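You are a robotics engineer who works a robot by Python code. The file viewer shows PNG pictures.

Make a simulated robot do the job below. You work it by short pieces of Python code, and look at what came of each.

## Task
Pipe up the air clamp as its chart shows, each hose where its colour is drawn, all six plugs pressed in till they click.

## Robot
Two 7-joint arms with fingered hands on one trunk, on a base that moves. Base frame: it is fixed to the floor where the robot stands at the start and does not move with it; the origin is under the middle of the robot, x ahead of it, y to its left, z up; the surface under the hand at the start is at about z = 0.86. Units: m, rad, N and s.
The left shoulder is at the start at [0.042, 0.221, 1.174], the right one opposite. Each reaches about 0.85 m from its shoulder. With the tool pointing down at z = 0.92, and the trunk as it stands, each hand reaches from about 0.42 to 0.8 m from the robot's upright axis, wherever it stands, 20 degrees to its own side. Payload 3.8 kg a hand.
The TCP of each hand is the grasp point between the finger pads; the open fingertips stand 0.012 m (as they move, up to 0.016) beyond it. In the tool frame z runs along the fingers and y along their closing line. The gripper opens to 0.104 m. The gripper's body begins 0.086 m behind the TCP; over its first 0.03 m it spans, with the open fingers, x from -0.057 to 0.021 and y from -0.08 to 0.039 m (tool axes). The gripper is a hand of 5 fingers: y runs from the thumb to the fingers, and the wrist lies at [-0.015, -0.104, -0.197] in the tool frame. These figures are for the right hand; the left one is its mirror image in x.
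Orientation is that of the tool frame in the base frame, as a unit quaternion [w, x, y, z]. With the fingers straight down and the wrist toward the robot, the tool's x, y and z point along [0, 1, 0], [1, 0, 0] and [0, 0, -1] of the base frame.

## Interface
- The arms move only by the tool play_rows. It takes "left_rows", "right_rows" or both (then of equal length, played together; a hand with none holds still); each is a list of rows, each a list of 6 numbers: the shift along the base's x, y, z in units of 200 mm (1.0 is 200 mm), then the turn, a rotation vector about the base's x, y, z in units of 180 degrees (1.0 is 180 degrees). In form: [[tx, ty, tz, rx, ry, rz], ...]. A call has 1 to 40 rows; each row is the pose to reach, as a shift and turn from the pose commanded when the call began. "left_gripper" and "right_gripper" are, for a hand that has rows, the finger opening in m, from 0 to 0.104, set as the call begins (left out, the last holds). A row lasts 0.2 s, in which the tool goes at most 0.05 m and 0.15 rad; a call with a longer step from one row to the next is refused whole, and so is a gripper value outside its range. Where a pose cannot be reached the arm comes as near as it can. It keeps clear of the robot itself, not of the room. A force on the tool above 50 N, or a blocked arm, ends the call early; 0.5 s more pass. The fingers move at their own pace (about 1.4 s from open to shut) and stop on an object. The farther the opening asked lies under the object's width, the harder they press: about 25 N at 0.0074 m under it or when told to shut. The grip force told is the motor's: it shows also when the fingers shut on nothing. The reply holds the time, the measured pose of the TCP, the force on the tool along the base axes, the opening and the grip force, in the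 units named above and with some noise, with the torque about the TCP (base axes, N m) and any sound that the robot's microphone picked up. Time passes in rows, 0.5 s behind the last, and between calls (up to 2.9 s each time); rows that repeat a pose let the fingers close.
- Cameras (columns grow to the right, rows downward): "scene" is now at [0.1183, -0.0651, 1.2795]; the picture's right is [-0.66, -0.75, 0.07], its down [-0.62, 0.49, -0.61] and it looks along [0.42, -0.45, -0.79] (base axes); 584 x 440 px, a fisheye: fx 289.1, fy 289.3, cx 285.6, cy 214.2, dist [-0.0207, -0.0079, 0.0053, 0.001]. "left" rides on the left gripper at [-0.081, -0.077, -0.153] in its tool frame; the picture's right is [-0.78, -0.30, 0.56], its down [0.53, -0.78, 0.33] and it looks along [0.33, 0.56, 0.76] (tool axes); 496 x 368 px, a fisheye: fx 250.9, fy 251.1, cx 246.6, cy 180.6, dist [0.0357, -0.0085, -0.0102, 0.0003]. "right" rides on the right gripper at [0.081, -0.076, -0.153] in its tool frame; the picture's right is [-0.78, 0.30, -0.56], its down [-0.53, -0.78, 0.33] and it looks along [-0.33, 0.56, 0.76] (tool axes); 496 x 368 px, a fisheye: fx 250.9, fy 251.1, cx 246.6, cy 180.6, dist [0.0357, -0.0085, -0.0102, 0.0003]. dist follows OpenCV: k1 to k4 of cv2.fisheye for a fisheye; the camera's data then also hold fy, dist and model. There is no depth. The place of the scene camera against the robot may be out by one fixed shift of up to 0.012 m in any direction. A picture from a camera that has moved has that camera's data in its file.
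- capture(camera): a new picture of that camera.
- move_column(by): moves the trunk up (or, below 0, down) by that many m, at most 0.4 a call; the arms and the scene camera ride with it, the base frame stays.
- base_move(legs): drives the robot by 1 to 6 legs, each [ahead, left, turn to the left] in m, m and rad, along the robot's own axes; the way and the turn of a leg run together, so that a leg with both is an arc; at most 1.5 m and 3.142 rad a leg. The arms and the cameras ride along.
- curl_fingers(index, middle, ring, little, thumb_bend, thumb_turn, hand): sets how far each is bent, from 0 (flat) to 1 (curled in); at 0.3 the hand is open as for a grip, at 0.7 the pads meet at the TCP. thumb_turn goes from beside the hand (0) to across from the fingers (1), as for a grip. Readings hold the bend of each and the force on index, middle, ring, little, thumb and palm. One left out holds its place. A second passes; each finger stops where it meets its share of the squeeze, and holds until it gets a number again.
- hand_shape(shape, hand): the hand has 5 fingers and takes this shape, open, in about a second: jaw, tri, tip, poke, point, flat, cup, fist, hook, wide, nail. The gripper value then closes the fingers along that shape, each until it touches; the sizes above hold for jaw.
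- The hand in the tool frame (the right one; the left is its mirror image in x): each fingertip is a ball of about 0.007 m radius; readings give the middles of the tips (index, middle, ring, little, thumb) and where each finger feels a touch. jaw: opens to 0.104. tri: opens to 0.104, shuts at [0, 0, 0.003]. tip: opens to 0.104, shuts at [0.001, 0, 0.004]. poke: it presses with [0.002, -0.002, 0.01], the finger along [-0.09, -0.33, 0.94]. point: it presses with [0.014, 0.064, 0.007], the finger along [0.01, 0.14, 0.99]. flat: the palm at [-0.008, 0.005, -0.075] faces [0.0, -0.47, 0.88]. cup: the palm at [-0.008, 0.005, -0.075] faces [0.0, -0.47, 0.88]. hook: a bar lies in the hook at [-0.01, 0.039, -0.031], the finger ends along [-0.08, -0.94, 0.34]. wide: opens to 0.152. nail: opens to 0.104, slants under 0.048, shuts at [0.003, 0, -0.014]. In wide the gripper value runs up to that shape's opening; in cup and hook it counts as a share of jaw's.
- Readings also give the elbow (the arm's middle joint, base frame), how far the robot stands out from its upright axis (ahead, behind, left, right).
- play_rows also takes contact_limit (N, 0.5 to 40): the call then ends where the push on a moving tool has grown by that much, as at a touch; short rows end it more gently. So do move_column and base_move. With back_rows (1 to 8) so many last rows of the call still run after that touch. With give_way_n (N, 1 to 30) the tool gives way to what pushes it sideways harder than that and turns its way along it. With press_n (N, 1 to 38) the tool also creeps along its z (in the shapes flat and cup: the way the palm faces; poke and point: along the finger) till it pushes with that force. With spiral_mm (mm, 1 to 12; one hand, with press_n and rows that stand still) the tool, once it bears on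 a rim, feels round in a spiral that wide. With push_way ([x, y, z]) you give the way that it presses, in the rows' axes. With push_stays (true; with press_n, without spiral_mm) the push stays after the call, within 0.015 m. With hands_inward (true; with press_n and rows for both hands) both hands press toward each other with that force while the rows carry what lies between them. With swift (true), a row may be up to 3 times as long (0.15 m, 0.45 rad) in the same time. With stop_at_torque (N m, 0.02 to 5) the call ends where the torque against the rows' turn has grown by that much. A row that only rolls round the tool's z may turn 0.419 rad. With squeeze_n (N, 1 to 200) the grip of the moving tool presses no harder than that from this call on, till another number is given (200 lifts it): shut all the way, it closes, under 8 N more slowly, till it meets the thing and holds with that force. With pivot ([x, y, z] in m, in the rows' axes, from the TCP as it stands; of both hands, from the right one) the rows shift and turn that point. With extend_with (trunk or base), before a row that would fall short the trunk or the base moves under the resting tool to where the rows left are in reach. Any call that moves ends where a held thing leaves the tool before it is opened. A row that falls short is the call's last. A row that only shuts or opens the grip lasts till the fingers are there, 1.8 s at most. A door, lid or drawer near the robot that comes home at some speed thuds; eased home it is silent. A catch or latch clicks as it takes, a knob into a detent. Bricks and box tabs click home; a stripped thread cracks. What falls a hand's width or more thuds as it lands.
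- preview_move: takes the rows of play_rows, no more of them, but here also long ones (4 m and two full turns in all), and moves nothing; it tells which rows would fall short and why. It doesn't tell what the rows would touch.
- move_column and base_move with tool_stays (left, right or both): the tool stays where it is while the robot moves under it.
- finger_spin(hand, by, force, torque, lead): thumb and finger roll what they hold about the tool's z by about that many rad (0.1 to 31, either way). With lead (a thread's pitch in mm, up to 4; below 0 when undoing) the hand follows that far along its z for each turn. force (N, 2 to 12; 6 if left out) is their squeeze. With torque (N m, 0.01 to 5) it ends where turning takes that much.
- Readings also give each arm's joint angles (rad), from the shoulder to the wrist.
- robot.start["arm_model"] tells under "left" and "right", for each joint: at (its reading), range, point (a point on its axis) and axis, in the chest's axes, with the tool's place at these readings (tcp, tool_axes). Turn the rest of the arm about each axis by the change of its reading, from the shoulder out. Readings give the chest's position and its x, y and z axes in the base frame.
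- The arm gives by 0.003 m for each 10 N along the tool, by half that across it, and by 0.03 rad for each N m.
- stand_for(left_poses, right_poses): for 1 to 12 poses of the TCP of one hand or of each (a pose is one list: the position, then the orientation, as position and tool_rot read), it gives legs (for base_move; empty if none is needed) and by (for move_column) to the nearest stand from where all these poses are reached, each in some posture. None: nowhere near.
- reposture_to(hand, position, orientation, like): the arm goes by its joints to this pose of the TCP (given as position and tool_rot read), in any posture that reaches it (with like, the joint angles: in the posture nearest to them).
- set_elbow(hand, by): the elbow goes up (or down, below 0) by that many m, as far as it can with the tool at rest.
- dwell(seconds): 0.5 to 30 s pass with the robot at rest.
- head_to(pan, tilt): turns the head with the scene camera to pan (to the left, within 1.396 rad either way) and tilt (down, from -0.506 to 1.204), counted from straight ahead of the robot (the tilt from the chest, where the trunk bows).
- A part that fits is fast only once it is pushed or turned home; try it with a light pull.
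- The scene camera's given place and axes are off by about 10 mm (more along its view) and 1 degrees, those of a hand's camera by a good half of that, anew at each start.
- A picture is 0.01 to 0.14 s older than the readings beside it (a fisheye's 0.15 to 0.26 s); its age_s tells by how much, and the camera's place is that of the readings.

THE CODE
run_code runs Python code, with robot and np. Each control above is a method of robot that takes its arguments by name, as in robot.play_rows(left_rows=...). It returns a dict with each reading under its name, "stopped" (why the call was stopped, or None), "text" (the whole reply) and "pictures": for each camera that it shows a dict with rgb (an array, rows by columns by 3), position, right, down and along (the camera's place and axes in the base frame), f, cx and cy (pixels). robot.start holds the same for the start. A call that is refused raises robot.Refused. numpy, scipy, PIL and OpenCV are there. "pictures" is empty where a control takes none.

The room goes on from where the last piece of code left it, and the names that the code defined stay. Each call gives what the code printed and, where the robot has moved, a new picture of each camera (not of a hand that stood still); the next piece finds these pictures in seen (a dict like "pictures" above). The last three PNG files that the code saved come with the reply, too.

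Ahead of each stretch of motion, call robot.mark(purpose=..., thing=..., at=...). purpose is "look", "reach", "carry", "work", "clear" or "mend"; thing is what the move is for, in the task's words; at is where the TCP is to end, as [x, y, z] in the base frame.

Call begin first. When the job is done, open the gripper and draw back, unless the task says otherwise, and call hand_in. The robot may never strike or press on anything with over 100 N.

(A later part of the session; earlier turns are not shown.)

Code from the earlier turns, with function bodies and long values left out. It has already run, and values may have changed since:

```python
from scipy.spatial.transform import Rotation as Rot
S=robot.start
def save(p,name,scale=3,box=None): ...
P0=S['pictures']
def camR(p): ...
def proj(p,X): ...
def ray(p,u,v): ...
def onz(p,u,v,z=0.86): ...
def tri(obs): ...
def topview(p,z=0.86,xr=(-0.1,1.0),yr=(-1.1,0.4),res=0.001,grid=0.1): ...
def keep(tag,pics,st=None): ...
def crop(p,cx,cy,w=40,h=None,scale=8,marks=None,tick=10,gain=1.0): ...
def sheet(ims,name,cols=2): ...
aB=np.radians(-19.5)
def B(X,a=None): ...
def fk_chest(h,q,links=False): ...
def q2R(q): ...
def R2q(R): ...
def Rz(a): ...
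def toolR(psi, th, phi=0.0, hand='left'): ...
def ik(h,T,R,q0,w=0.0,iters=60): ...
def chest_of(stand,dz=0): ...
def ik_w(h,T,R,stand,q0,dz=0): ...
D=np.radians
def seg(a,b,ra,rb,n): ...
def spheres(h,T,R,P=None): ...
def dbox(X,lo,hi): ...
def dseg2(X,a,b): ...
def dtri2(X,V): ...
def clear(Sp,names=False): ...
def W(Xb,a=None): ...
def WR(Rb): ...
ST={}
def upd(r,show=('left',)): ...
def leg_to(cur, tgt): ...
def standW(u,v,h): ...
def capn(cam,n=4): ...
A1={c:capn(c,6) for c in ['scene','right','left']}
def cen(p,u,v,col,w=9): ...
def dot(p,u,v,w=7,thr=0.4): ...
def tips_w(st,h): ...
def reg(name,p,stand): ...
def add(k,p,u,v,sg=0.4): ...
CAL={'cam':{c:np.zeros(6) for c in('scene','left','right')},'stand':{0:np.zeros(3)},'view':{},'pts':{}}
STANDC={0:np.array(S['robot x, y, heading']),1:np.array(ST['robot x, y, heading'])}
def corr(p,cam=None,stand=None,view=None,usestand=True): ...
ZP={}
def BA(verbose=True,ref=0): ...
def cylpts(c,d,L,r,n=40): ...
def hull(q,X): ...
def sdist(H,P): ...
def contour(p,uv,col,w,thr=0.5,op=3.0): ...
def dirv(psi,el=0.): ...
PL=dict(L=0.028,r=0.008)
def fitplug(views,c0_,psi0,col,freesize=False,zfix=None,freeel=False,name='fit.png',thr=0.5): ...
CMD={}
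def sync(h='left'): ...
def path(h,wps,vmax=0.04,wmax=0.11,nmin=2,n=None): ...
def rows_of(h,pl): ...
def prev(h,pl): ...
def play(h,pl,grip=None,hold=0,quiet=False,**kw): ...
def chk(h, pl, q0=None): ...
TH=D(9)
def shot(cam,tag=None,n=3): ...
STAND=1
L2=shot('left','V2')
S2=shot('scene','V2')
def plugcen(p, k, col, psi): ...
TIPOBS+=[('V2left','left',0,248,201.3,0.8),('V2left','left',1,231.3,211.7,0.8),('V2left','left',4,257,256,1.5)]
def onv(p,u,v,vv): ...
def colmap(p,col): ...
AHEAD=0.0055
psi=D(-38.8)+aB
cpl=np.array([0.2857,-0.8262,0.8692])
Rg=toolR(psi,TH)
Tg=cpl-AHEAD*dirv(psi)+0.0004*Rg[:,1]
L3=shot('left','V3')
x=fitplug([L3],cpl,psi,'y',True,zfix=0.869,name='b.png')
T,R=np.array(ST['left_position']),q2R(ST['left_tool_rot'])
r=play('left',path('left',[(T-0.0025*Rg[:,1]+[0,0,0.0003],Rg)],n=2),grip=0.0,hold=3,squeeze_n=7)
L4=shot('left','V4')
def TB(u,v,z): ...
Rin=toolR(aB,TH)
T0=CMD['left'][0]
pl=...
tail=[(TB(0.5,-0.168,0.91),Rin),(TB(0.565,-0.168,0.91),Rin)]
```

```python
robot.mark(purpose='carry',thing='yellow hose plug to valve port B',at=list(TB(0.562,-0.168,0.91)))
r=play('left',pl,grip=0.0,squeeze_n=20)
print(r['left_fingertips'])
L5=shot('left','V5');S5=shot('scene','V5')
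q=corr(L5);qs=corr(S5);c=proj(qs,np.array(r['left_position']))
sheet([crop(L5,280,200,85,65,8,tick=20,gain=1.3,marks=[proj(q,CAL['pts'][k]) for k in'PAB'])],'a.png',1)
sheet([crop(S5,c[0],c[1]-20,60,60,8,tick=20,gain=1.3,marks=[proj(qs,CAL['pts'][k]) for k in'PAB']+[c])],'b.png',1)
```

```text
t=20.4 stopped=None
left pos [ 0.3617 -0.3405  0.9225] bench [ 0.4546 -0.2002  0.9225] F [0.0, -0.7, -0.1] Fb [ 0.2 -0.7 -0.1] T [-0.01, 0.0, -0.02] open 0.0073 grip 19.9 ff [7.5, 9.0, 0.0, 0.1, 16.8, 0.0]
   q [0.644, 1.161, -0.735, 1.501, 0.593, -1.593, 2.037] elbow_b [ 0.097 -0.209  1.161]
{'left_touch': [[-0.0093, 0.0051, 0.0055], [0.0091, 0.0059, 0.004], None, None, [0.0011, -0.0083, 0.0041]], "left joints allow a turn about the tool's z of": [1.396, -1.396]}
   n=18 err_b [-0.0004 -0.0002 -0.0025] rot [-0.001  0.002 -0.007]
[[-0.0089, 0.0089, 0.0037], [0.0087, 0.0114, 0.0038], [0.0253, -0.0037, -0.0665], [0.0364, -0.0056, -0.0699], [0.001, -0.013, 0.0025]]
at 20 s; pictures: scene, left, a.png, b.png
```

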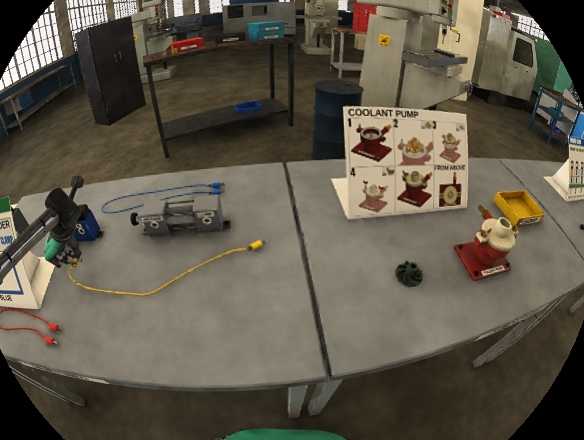

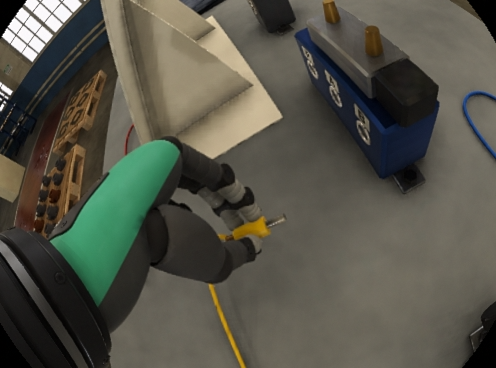

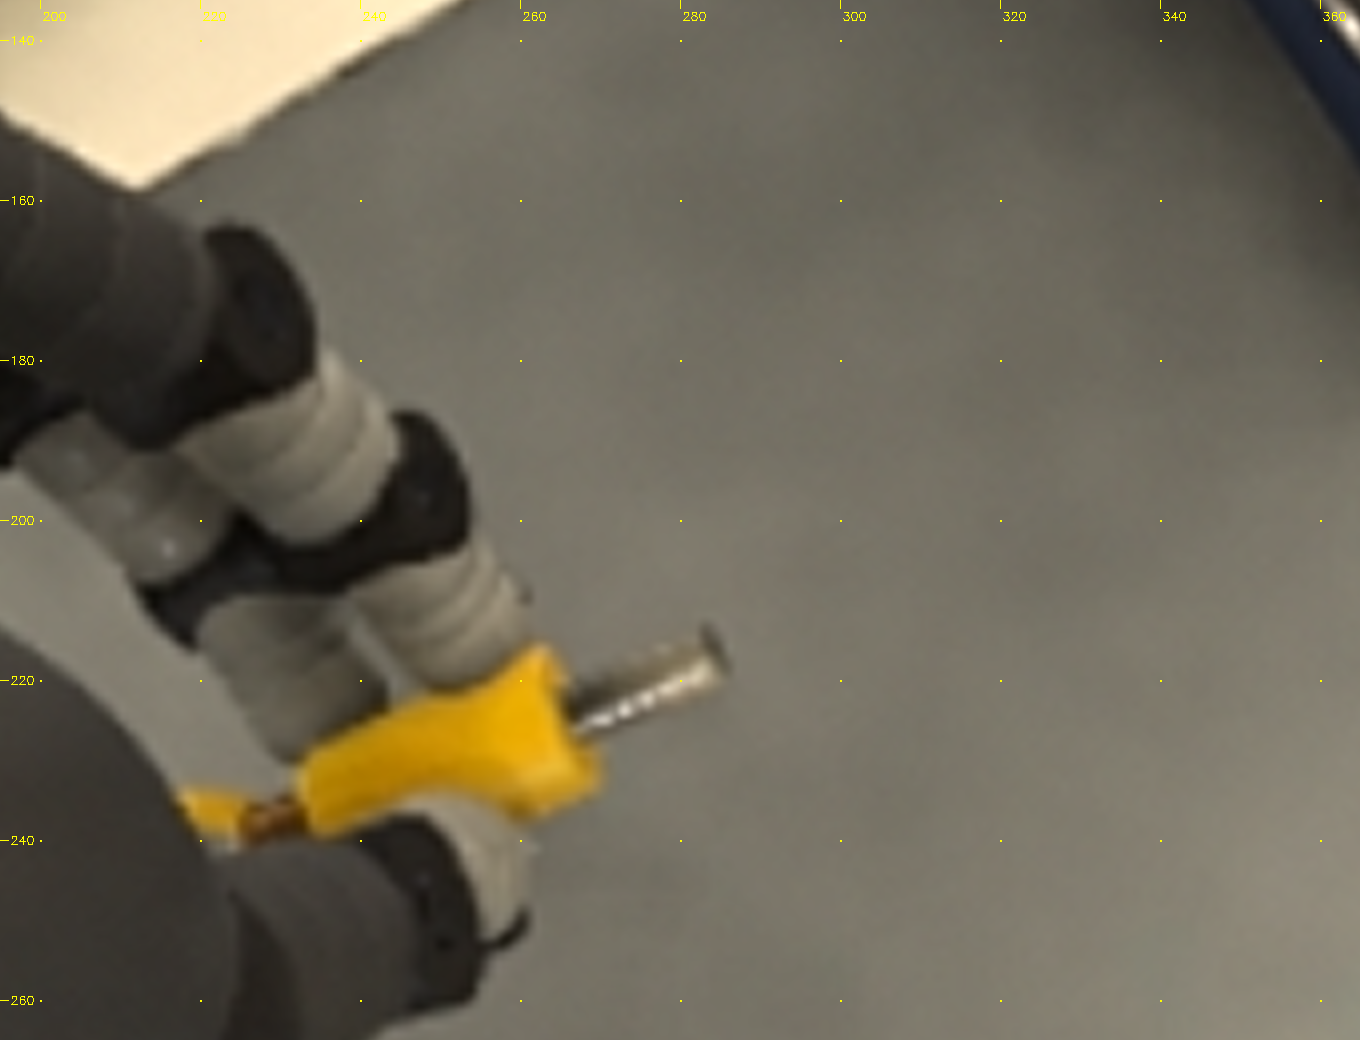

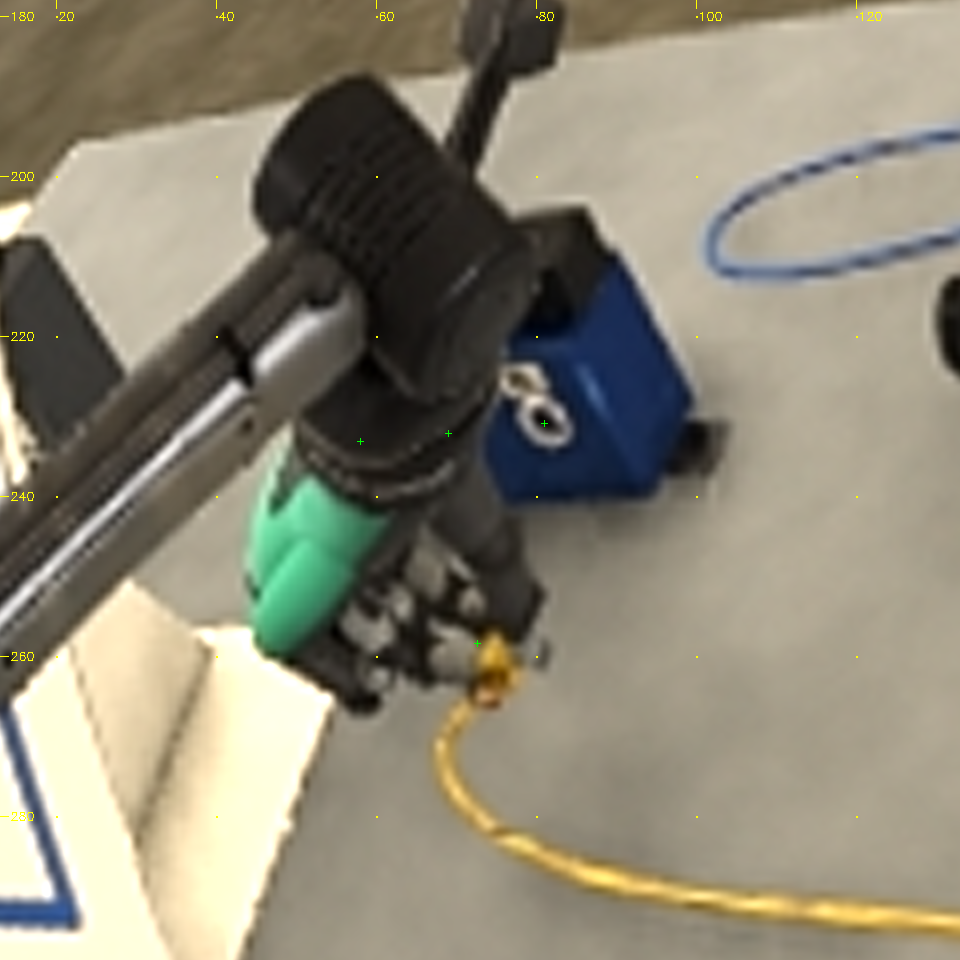

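```python
sheet([crop(L5,345,100,50,70,9,tick=10,gain=1.3,marks=[proj(q,CAL['pts'][k]) for k in'PAB']),crop(L5,250,70,60,70,8,tick=20,gain=1.3,marks=[proj(q,CAL['pts'][k]) for k in['foot','gus','regBRb','OUT']])],'a.png',2)
sheet([crop(L4,258,226,35,22,16,gain=1.3,tick=5),crop(L5,258,226,35,22,16,gain=1.3,tick=5)],'b.png',1)
sheet([crop(S5,76,260,14,14,28,gain=1.3,tick=5)],'c.png',1)
```

```text
at 20 s; pictures: a.png, b.png, c.png
```

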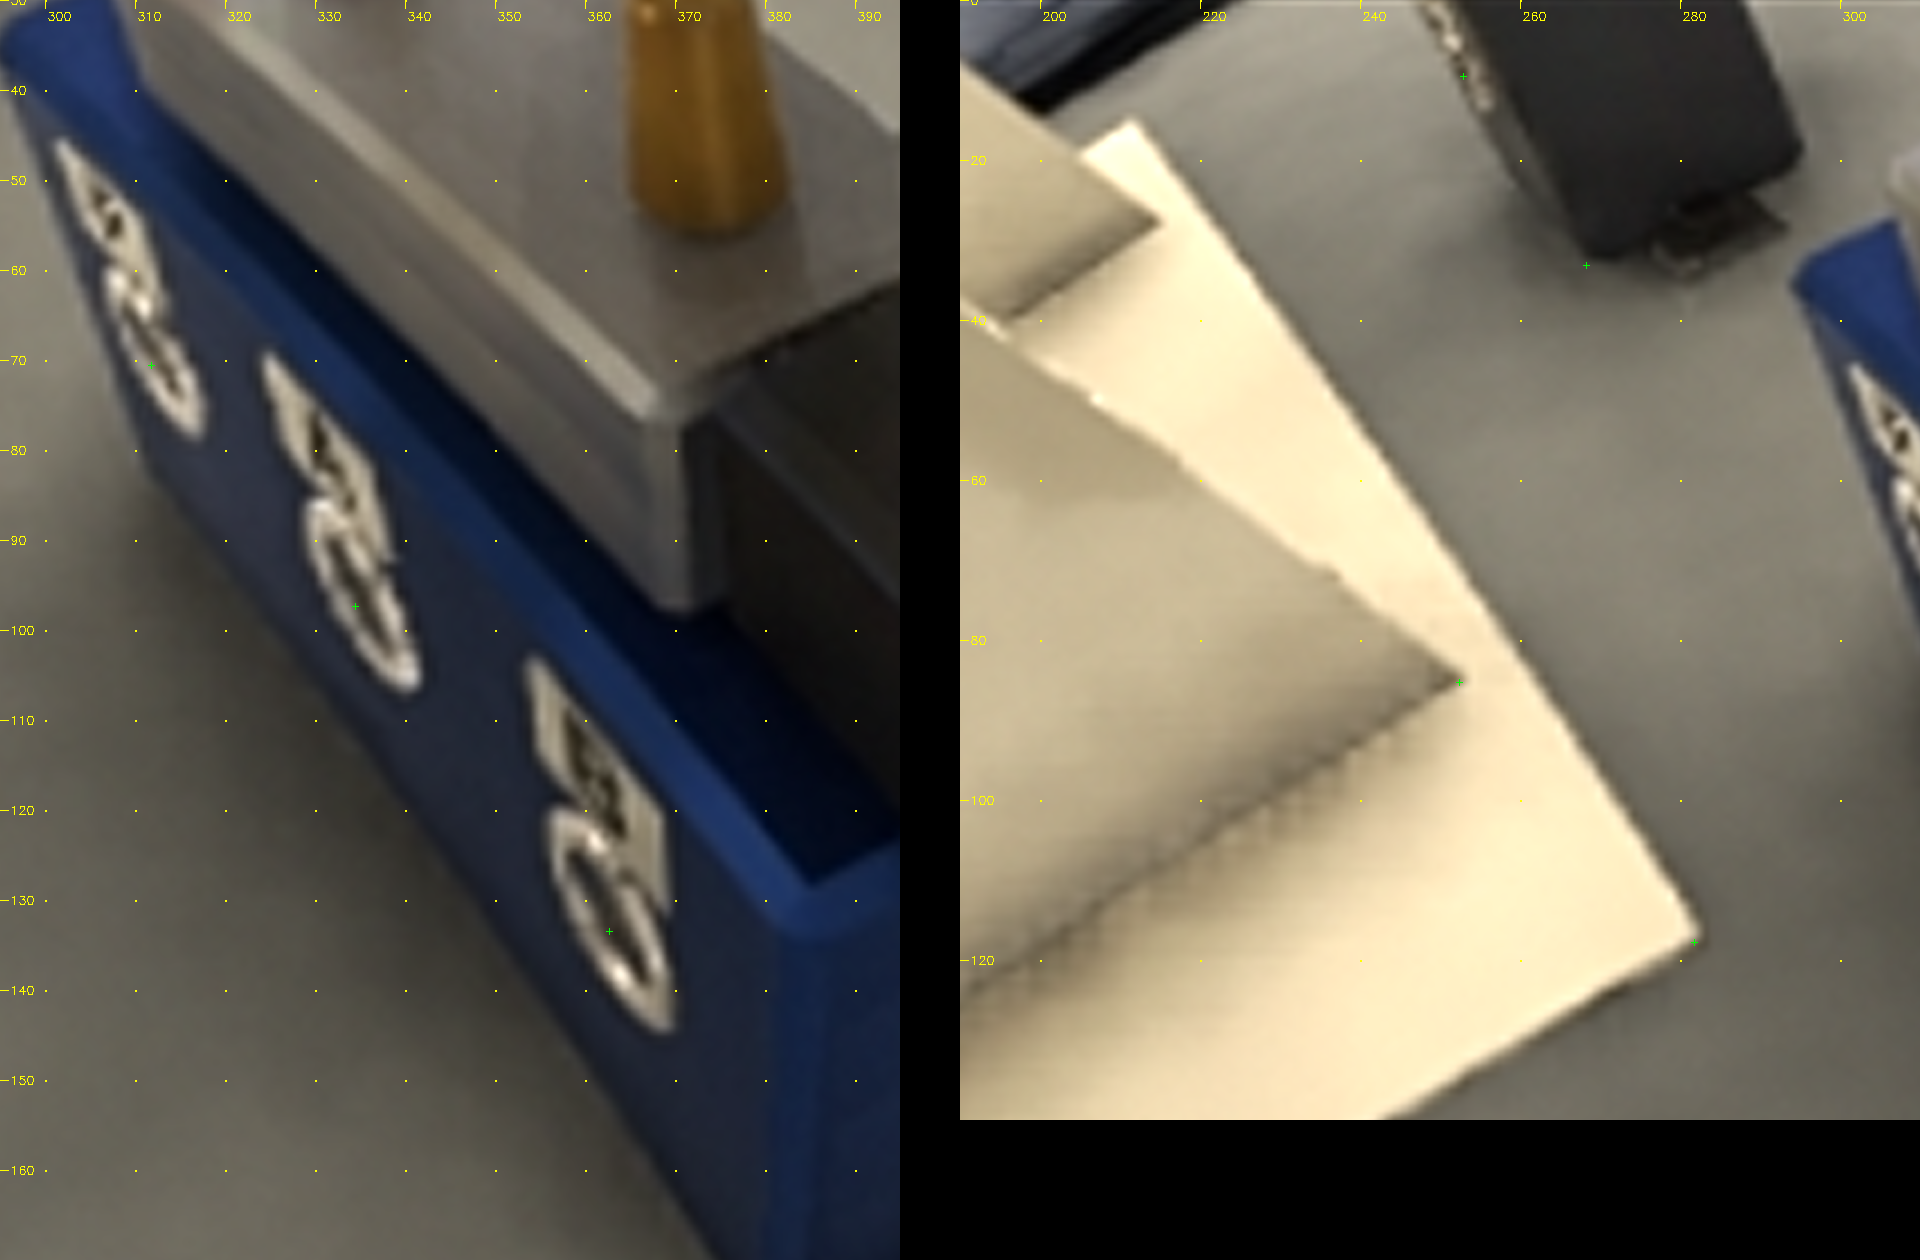

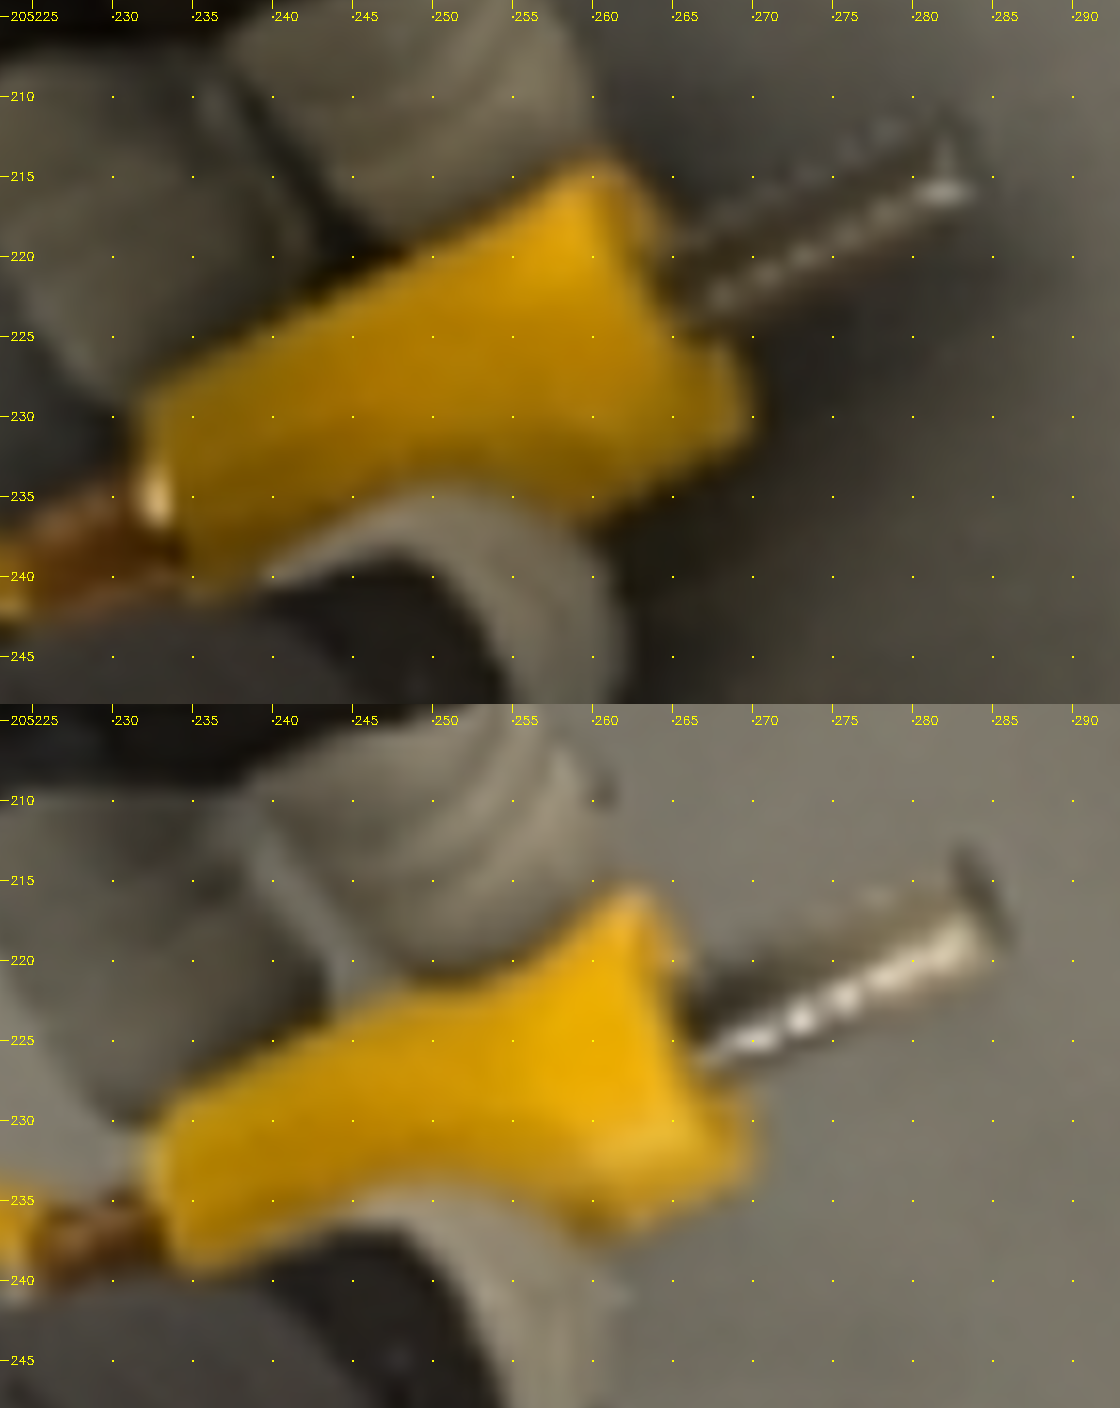

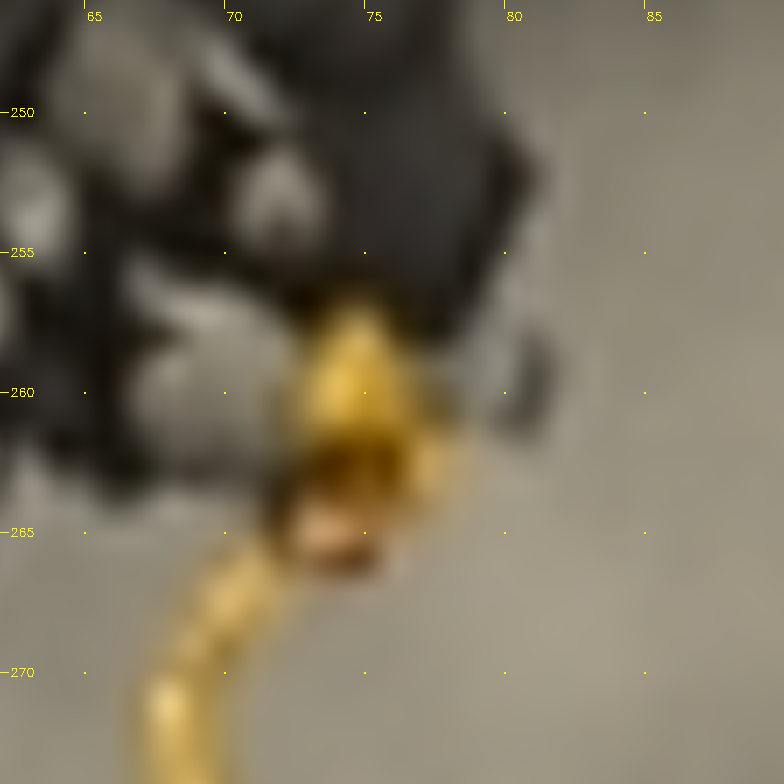

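```python
for k,u,v in[('P',312.1,69.5),('A',335.2,96),('B',362.8,132.2),('foot',282.8,116.8),('gus',253.3,84.7),('OUT',252.5,8.5)]: add(k,L5,u,v,0.4 if k!='OUT' else 1.0)
add('regBRb',L5,269,32.5,1.0)
add('gus2',L5,215.5,27.7,0.6);add('gus2',L2,61.5,122.5,0.8);add('footL',L5,211.7,14.5,0.6);add('footL',L2,60.3,117.3,0.8)
for k in('gus','gus2','footL'): ZP[k]=(0.002,0.001)
add('y2',L3,*plugcen(L3,'y2','y',D(-58))[0],0.6)
add('b1',L3,*plugcen(L3,'b1','b',D(-107))[0],0.5);add('b2',L3,*plugcen(L3,'b2','b',D(-107))[0],0.5)
ZT0=(0.861,0.001)
for k in('y1','y2','r1','r2','b1','b2'): ZP[k]=(0.0075,0.0006)
BA(1)
for k in['P','A','B','REL','CL','OUT','foot','gus','gus2','footL','regBRb','y1','y2']: print(k,'bench',B(CAL['pts'][k]),CAL['sd'][k])
def pose_of(p,h='left'): return np.array(p['st'][h+'_position']),q2R(p['st'][h+'_tool_rot'])
def camtool(p):
    # camera pose in tool frame from the given camera data (nominal mount) + mount correction
    q=corr(p,view=np.zeros(6),usestand=False);T,R=pose_of(p);r=dict(q)
    r.update(position=R.T@(q['position']-T),right=R.T@q['right'],down=R.T@q['down'],along=R.T@q['along']);return r
CT=camtool(L5);print(CT['position'],camtool(L4)['position'],camtool(L3)['position'],camtool(L2)['position'])
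T4,R4=pose_of(L4);q4=corr(L4,usestand=False)
F4=R4.T@(onz(q4,264.8,222.9,CAL['zt']+0.0075)-T4);K4=R4.T@(onz(q4,282.3,213.5,CAL['zt']+0.0075)-T4);print('L4 front',F4,'tip',K4,np.linalg.norm(K4-F4))
up4=R4.T@[0,0,1]
def onplane(q,u,v,X0,n):
    d=ray(q,u,v);o=np.array(q['position']);return o+d*((X0-o)@n)/(d@n)
F5=onplane(CT,266.1,224.9,F4,up4);K5=onplane(CT,284,216.2,K4,up4);print('L5 front',F5,'tip',K5,'yaw',np.degrees(np.arctan2((K5-F5)[1],-(K5-F5)[0])),'L4 yaw',np.degrees(np.arctan2((K4-F4)[1],-(K4-F4)[0])))
d5=(K5-F5)/np.linalg.norm(K5-F5);T5,R5=pose_of(L5)
print('scene proj of rear, nut',proj(corr(S5,usestand=False),np.array([T5+R5@(F5-d5*l) for l in(0.025,0.033)])),'tips',proj(corr(S5,usestand=False),tips_w(S5['st'],'left')))
print('left proj rear,nut',proj(CT,np.array([F5-d5*l for l in(0.025,0.033)])))
```

```text
plug [ 0.2509 -0.8469  0.869 ] bench [ 0.5192 -0.7145  0.869 ] psi_b -38.9 el -0.0 L 0.0250 r 0.0079 cost 2.9
plug [ 0.5309 -0.7926  0.8692] bench [ 0.765  -0.5699  0.8692] psi_b -89.4 el 0.0 L 0.0250 r 0.0074 cost 9.1
plug [ 0.4946 -0.7824  0.8693] bench [ 0.7274 -0.5725  0.8693] psi_b -88.4 el 0.0 L 0.0250 r 0.0074 cost 8.7
A0scene rms 0.37 [('chBR', [1.4, 0.0])]
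cost 56.7 zt 0.861 +- 0.0008
scene [ 0.0108 -0.0099  0.0021  0.0114  0.0037  0.012 ] sd [0.0009 0.001  0.0008 0.0019 0.0017 0.0015]
left [ 0.0002 -0.0037 -0.0005 -0.0102 -0.0003 -0.0052] sd [0.0005 0.0006 0.0008 0.0023 0.0019 0.002 ]
right [ 0.0057 -0.0015 -0.0003 -0.002  -0.0059  0.0046] sd [0.0007 0.0007 0.001  0.0023 0.0022 0.0016]
{1: array([-0.0007, -0.0015, -0.001 ]), 0: array([0., 0., 0.])}
P bench [ 0.5788 -0.0684  0.9035] [0.0011 0.0009 0.0013]
A bench [ 0.5776 -0.1183  0.904 ] [0.0011 0.0008 0.0013]
B bench [ 0.5759 -0.1683  0.9045] [0.0012 0.0009 0.0015]
REL bench [ 0.5683 -0.4157  0.9051] [0.0016 0.0015 0.0017]
CL bench [ 0.5664 -0.5588  0.9027] [0.0019 0.0016 0.0017]
OUT bench [0.5852 0.1514 0.9042] [0.0016 0.0014 0.0023]
foot bench [ 0.5257 -0.0696  0.8614] [0.0011 0.0013 0.0016]
gus bench [0.5148 0.0113 0.863 ] [0.0012 0.0019 0.0012]
gus2 bench [0.5112 0.2598 0.8631] [0.0024 0.0051 0.0013]
footL bench [0.5213 0.3468 0.863 ] [0.003  0.0064 0.0013]
regBRb bench [0.5863 0.1216 0.8615] [0.0016 0.0016 0.0018]
y1 bench [ 0.5445 -0.6833  0.8686] [0.0015 0.0013 0.0009]
y2 bench [ 0.52   -0.714   0.8686] [0.0015 0.0013 0.0009]
[-0.0851 -0.0745 -0.1527] [-0.0837 -0.0739 -0.1518] [-0.0839 -0.0736 -0.1528] [-0.084  -0.0739 -0.1558]
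L4 front [-0.0149 -0.0003  0.0087] tip [-0.0297  0.0002  0.011 ] 0.015029351173169484
L5 front [-0.0163 -0.003   0.0089] tip [-0.0312 -0.0031  0.0112] yaw -0.45714629113249705 L4 yaw 1.6654078738623819
scene proj of rear, nut [[ 74.1688 261.8565]
 [ 73.217  264.2702]] tips [[ 72.2661 256.0147]
 [ 70.0364 261.8729]
 [ 57.8492 252.0283]
 [ 56.4138 255.2007]
 [ 77.1679 258.7003]]
left proj rear,nut [[237.7675 238.2644]
 [229.1323 242.2396]]
at 20 s; pictures: none, as the robot has not moved
```

```python
def orth(R): U,_,Vt=np.linalg.svd(R);return U@Vt
MOUNT={}
for h in('left','right'):
    p=P0[h];T=np.array(S[h+'_position']);R=q2R(S[h+'_tool_rot']);MOUNT[h]=(R.T@(np.array(p['position'])-T),R.T@orth(camR(p)))
    print(h,MOUNT[h][0],MOUNT[h][1].T)
def pose_of(p):
    mp,mR=MOUNT[p['cam']];R=orth(camR(p))@mR.T;return np.array(p['position'])-R@mp,R
for p in(A1['left'],L2,L3,L4,L5):
    T,R=pose_of(p);print(p['name'],B(T),B(T-p['st']['left_position']),Rot.from_matrix(R@q2R(p['st']['left_tool_rot']).T).as_rotvec(),CAL['view'].get(p['name']))
print('cmd',B(CMD['left'][0]))
def tips_w(st,h,p=None):
    T,R=(np.array(st[h+'_position']),q2R(st[h+'_tool_rot'])) if p is None else pose_of(p)
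    return np.array(st[h+'_fingertips'])@R.T+T
# make stored readings of hand views consistent with the settled pose
def settle(p):
    T,R=pose_of(p);p['st']=dict(p['st']);p['st'][p['cam']+'_position']=T;p['st'][p['cam']+'_tool_rot']=R2q(R)
for p in(A1['left'],A1['right'],L2,L3,L4,L5): settle(p)
A1['scene']['st']=A1['left']['st'];S2['st']=L2['st'];S5['st']=L5['st']
TIPOBS+=[('V3left','left',0,249.2,202.7,0.8),('V3left','left',1,231.3,212.7,0.8),('V3left','left',4,255.5,253.5,1.5),('V5scene','left',1,70,260.3,0.8)]
BA(2)
CT=camtool(L5);T4,R4=pose_of(L4);q4=corr(L4,usestand=False);up4=R4.T@[0,0,1]
F4=R4.T@(onz(q4,264.8,222.9,CAL['zt']+0.0075)-T4);K4=R4.T@(onz(q4,282.3,213.5,CAL['zt']+0.0075)-T4);print('L4 front',F4,'tip',K4,np.linalg.norm(K4-F4))
F5=onplane(CT,266.1,224.9,F4,up4);K5=onplane(CT,284,216.2,K4,up4);print('L5 front',F5,'tip',K5)
for k in['P','A','B','REL','CL','OUT']: print(k,'bench',B(CAL['pts'][k]),CAL['sd'][k])
```

```text
left [-0.0828 -0.0777 -0.1523] [[-0.7763 -0.2968  0.5562]
 [ 0.5349 -0.7769  0.3321]
 [ 0.3335  0.5553  0.7618]]
right [ 0.0818 -0.0763 -0.1538] [[-0.7754  0.2964 -0.5576]
 [-0.535  -0.7774  0.3308]
 [-0.3354  0.5549  0.7613]]
A1left [ 0.3833 -0.7675  1.2156] [ 0.003   0.0022 -0.0015] [-0.0021 -0.0046  0.0025] [-0.0002 -0.     -0.0001 -0.0005  0.0021  0.0002]
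V2left [ 0.539  -0.6743  0.9332] [-0.      0.0014  0.0016] [-0.0025  0.0005 -0.0022] [-0.0002  0.0002 -0.0001  0.0016  0.0017 -0.0005]
V3left [ 0.5435 -0.6755  0.8728] [ 0.0004  0.0023 -0.0008] [ 0.0025 -0.0015 -0.0005] [ 0.0007  0.      0.0003  0.0005 -0.0029 -0.0007]
V4left [ 0.5425 -0.6796  0.8727] [ 0.0006  0.0017 -0.0021] [-0.0002 -0.0034 -0.0011] None
V5left [ 0.4553 -0.1997  0.9213] [ 0.0007  0.0006 -0.0012] [-0.0007 -0.0036  0.0027] [-0.0002 -0.     -0.0001 -0.0003  0.0007  0.0007]
cmd [ 0.455 -0.2    0.925]
A0scene rms 0.38 [('chBR', [1.5, -0.0])]
A0right rms 0.25 []
A0left rms 0.21 []
H1 rms 0.24 []
A1scene rms 0.23 []
A1right rms 0.22 []
A1left rms 0.24 []
V2left rms 0.47 []
V2scene rms 0.48 []
V3left rms 0.32 []
V5left rms 0.13 []
tip A1left 0 [-1.3938  0.6914]
tip A1left 1 [-0.6753 -0.8455]
tip A1left 2 [-1.1053 -0.2786]
tip A1left 4 [-0.8413  0.4302]
tip A1right 0 [0.183  0.1116]
tip A1right 1 [-0.7745 -0.5427]
tip A1right 2 [-1.1531  1.1152]
tip A1right 4 [ 1.034  -0.6036]
tip A1scene 1 [-0.914  -0.4796]
tip A1scene 2 [-1.1576 -0.8746]
tip A1scene 4 [-2.9112 -0.6596]
tip V2left 0 [ 1.1098 -0.4757]
tip V2left 1 [ 1.2672 -0.3762]
tip V2left 4 [-0.5535  0.8149]
tip V3left 0 [ 0.1757 -1.0174]
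tip V3left 1 [0.4828 0.8104]
tip V3left 4 [-0.3848  1.6611]
tip V5scene 1 [0.668  1.0829]
cost 62.3 zt 0.8606 +- 0.0008
scene [ 0.0099 -0.0095  0.0019  0.0113  0.0026  0.01  ] sd [0.0009 0.001  0.0008 0.0019 0.0016 0.0014]
left [-0.0015 -0.0047  0.0003 -0.0134 -0.0001 -0.0055] sd [0.0005 0.0006 0.0008 0.0023 0.0019 0.002 ]
right [ 0.0052 -0.0005 -0.0002  0.0002 -0.0064  0.0047] sd [0.0007 0.0007 0.001  0.0022 0.0022 0.0016]
{1: array([ 0.0003, -0.002 , -0.0019]), 0: array([0., 0., 0.])}
L4 front [-0.0142 -0.0005  0.0069] tip [-0.0292 -0.      0.0092] 0.015098102635741092
L5 front [-0.0146 -0.0024  0.0069] tip [-0.0295 -0.0026  0.0093]
P bench [ 0.5793 -0.0672  0.9029] [0.0011 0.0009 0.0013]
A bench [ 0.5781 -0.117   0.9033] [0.0011 0.0008 0.0013]
B bench [ 0.5765 -0.1671  0.9038] [0.0012 0.0009 0.0015]
REL bench [ 0.5688 -0.4146  0.9048] [0.0016 0.0015 0.0017]
CL bench [ 0.5672 -0.5577  0.9024] [0.0018 0.0016 0.0017]
OUT bench [0.5855 0.1533 0.903 ] [0.0016 0.0014 0.0023]
at 20 s; pictures: none, as the robot has not moved
```

```python
for i in range(4):
    r=robot.capture(camera='left');p=r['pictures']['left'];print(p['position'],p['along'],p['right'],p.get('age_s'),r['text'][:200],r['taken'])
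print(L5['position'],seen['left']['position'],seen['left']['along'])
print(ST['left_position'],ST['left_tool_rot'])
q=ST['left_joint angles'];T,R=fk_chest('left',q);C=np.array(ST['chest axes']).T;print(C@T+ST['chest position'])
```

```text
[ 0.3907 -0.4327  1.0848] [-0.0098  0.5927 -0.8053] [ 0.704  -0.568  -0.4266] 0.195 taken 
[ 0.3907 -0.4327  1.0848] [-0.0098  0.5927 -0.8053] [ 0.704  -0.568  -0.4266] 0.195 taken 
[ 0.3907 -0.4327  1.0848] [-0.0098  0.5927 -0.8053] [ 0.704  -0.568  -0.4266] 0.195 taken 
[ 0.3907 -0.4327  1.0848] [-0.0098  0.5927 -0.8053] [ 0.704  -0.568  -0.4266] 0.195 taken 
[ 0.3907 -0.4327  1.0848] [ 0.3907 -0.4327  1.0848] [-0.0098  0.5927 -0.8053]
[0.3617, -0.3405, 0.9225] [0.076, 0.172, 0.982, -0.014]
[ 0.3635 -0.3399  0.9239]
at 20 s; pictures: none, as the robot has not moved
```

```python
def syncp(p): CMD[p['cam']]=pose_of(p)
def to_true(X,stand=None):   # calibrated world -> this stand's reading frame
    sd=CAL['stand'].get(STAND if stand is None else stand,np.zeros(3));c=np.r_[STANDC[STAND if stand is None else stand][:2],0]
    return Rz(-sd[2])@(np.array(X)-c-[sd[0],sd[1],0])+c
def align(K,dtool,port,nrm,gap,Rref):
    # tool pose that puts the tip 'gap' before the port with the plug along nrm, nearest to Rref
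    a=Rref@dtool;ax=np.cross(a,nrm);R=Rot.from_rotvec(ax/(np.linalg.norm(ax)+1e-12)*np.arcsin(min(1,np.linalg.norm(ax)))).as_matrix()@Rref
    return port-nrm*gap-R@K,R
NV_=dirv(aB+D(-1.3))
Kt=K5;dt=(K5-F5)/np.linalg.norm(K5-F5)
port=to_true(CAL['pts']['B'])
Tp,Rp=align(Kt,dt,port,NV_,0.008,toolR(aB+D(-1.3),TH))
syncp(L5)
pl=path('left',[(Tp-NV_*0.03+[0,0,0.002],Rp),(Tp,Rp)],vmax=0.022)
r=play('left',pl,hold=1)
L6=shot('left','V6',1);settle(L6);S6=shot('scene','V6',1);S6['st']=L6['st']
T6,R6=pose_of(L6);print('tip-port (bench)',B(T6+R6@Kt-port))
q=corr(L6);qs=corr(S6);c=proj(qs,CAL['pts']['B'])
sheet([crop(L6,285,195,75,65,8,tick=20,gain=1.3,marks=[proj(q,CAL['pts'][k]) for k in'PAB']+[tuple(proj(CT,Kt))+((255,0,0),)])],'a.png',1)
sheet([crop(S6,c[0],c[1],25,25,18,tick=10,gain=1.3,marks=[proj(qs,CAL['pts'][k]) for k in'PAB'])],'b.png',1)
```

```text
t=21.9 stopped=None
left pos [ 0.451  -0.3298  0.9107] bench [ 0.5352 -0.1603  0.9107] F [0.0, -0.7, -0.2] Fb [ 0.2 -0.7 -0.2] T [0.04, 0.02, -0.02] open 0.0074 grip 19.9 ff [7.5, 8.9, 0.0, 0.1, 17.0, 0.0]
   q [0.918, 0.876, -0.77, 0.915, 0.438, -1.417, 1.768] elbow_b [ 0.163 -0.267  1.148]
{'left_touch': [[-0.007, 0.0049, 0.0054], [0.0099, 0.0054, 0.0038], None, None, [0.001, -0.008, 0.0046]], "left joints allow a turn about the tool's z of": [1.396, -0.349]}
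   n=7 err_b [-0.0008  0.0006  0.0024] rot [0.001 0.002 0.006]
tip-port (bench) [-0.0097  0.0005  0.0017]
at 22 s; pictures: scene, left, a.png, b.png
```

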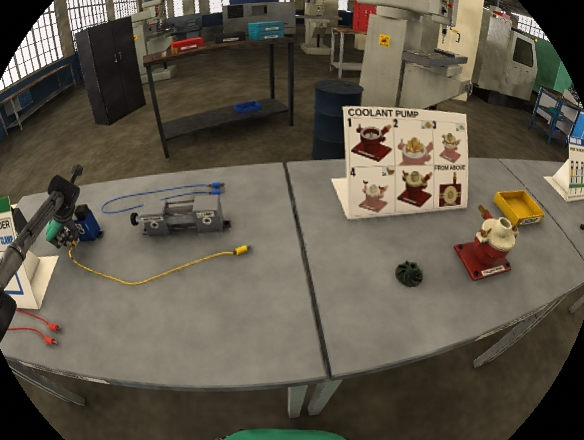

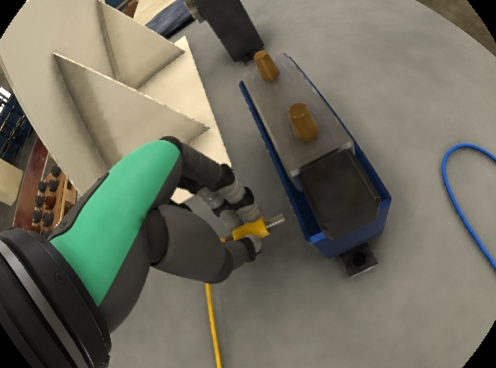

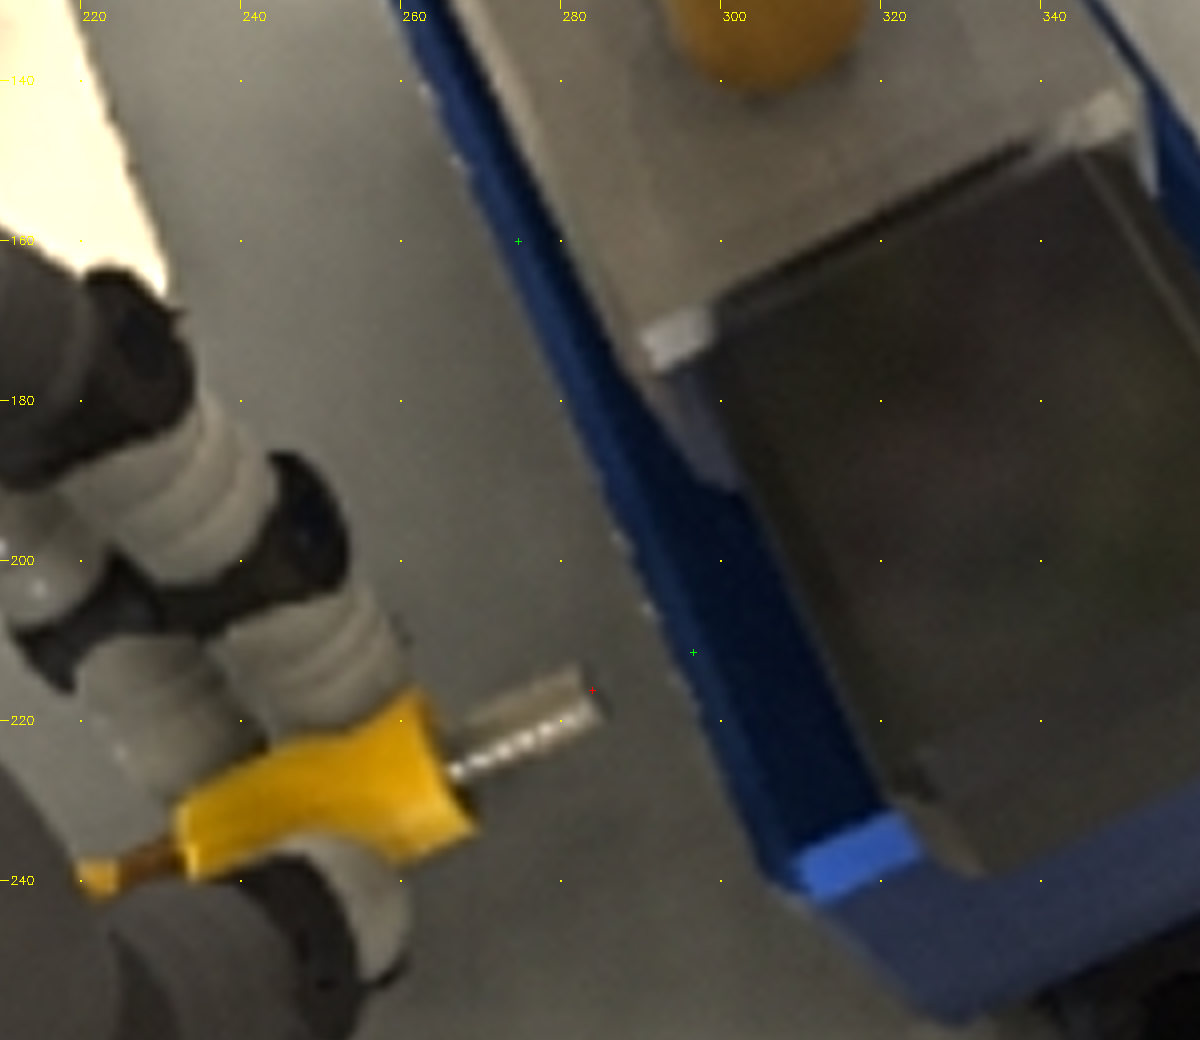

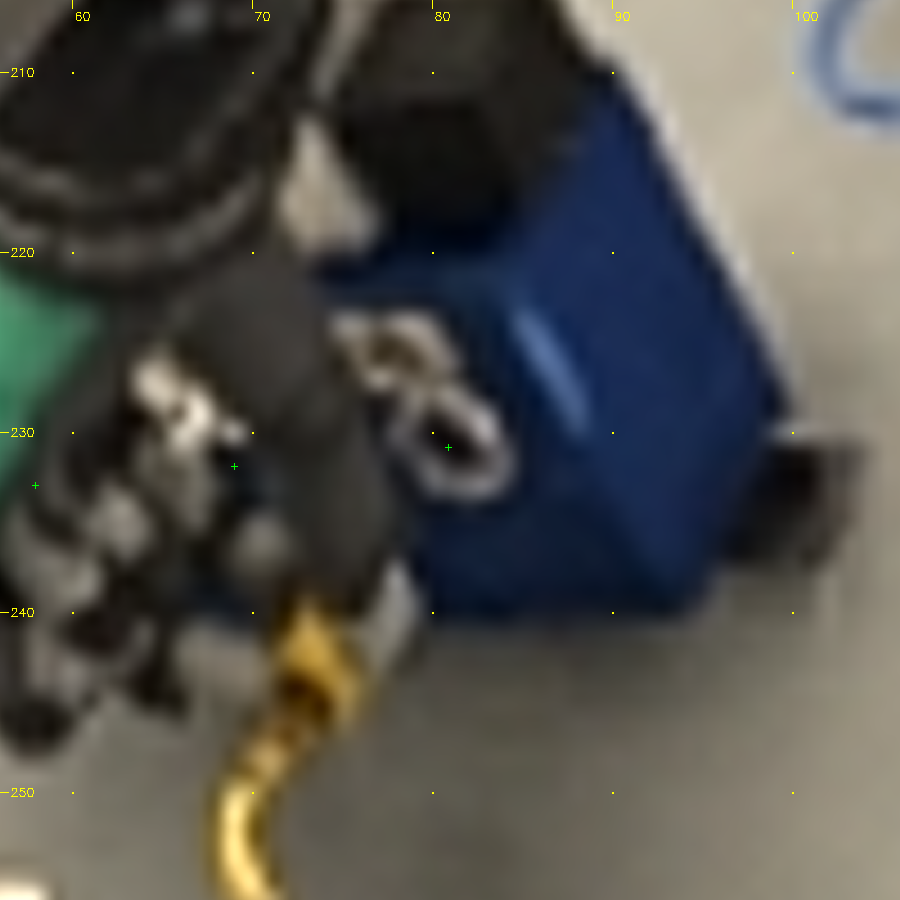

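```python
print('scene pred rear',proj(corr(S6,usestand=False),T6+R6@(Kt-dt*0.040)),'gus pred',proj(q,CAL['pts']['gus']),proj(q,CAL['pts']['gus2']),proj(q,CAL['pts']['footL']))
sheet([crop(L6,208,129,10,10,15,tick=5,marks=[proj(q,CAL['pts']['gus'])]),crop(L6,186,45,15,15,10,tick=5,marks=[proj(q,CAL['pts'][k]) for k in('gus2','footL')])],'c.png',2)
syncp(L6)
robot.mark(purpose='work',thing='yellow hose plug into valve port B',at=list(port+NV_*0.015-Rp@Kt))
T1=port-NV_*0.004-R6@Kt;T2=port+NV_*0.019-R6@Kt
pl=[(T1,R6),(T1+NV_*0.001,R6)]+[(T1+(T2-T1)*t,R6) for t in np.linspace(0.15,1,8)]
r=play('left',pl,contact_limit=4);print(r['text'].split('\n')[-3:])
L7=shot('left','V7',1);settle(L7);S7=shot('scene','V7',1);S7['st']=L7['st']
T7,R7=pose_of(L7);print('tip-port (bench)',B(T7+R7@Kt-port))
q=corr(L7);qs=corr(S7)
sheet([crop(L7,265,215,55,45,10,tick=20,gain=1.3,marks=[proj(q,CAL['pts'][k]) for k in'PAB']+[tuple(proj(CT,Kt))+((255,0,0),)])],'a.png',1)
sheet([crop(S7,c[0],c[1],25,25,18,tick=10,gain=1.3,marks=[proj(qs,CAL['pts'][k]) for k in'PAB'])],'b.png',1)
```

```text
scene pred rear [ 74.7529 242.9155] gus pred [208.0148 126.1972] [184.1188  51.2452] [183.7884  34.3961]
t=23.7 stopped=stopped in row 6 (left hand): the force on the tool changed by as much as was asked; the commanded pose now lies on the row's line, as far along as the tool got
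left pos [ 0.4619 -0.3358  0.9107] bench [ 0.5475 -0.1624  0.9107] F [-1.1, 0.2, -0.1] Fb [-1.1 -0.2 -0.1] T [-0.02, -0.02, -0.04] open 0.0074 grip 20.2 ff [7.4, 9.5, 0.0, 0.0, 16.9, 0.0]
   q [0.965, 0.822, -0.778, 0.819, 0.408, -1.389, 1.744] elbow_b [ 0.177 -0.281  1.147]
{'left_touch': [[-0.0081, 0.0049, 0.0062], [0.0101, 0.006, 0.0039], None, None, [0.0014, -0.0082, 0.0042]], "left joints allow a turn about the tool's z of": [1.396, -0.175], 'stopped in row 6 (left hand)': "the force on the tool changed by as much as was asked; the commanded pose now lies on the row's line, as far along as the tool got"}
   n=10 err_b [-0.0155 -0.0005  0.0023] rot [ 0.002 -0.    -0.004]
['chest axes: [[0.8644, -0.5009, -0.0424], [0.5014, 0.8652, -0.0001], [0.0367, -0.0212, 0.9991]]', 'head pan, tilt: [0.052, 0.702]', "stopped in row 6 (left hand): the force on the tool changed by as much as was asked; the commanded pose now lies on the row's line, as far along as the tool got"]
tip-port (bench) [ 0.0017 -0.      0.0007]
at 24 s; pictures: scene, left, c.png, a.png, b.png
```

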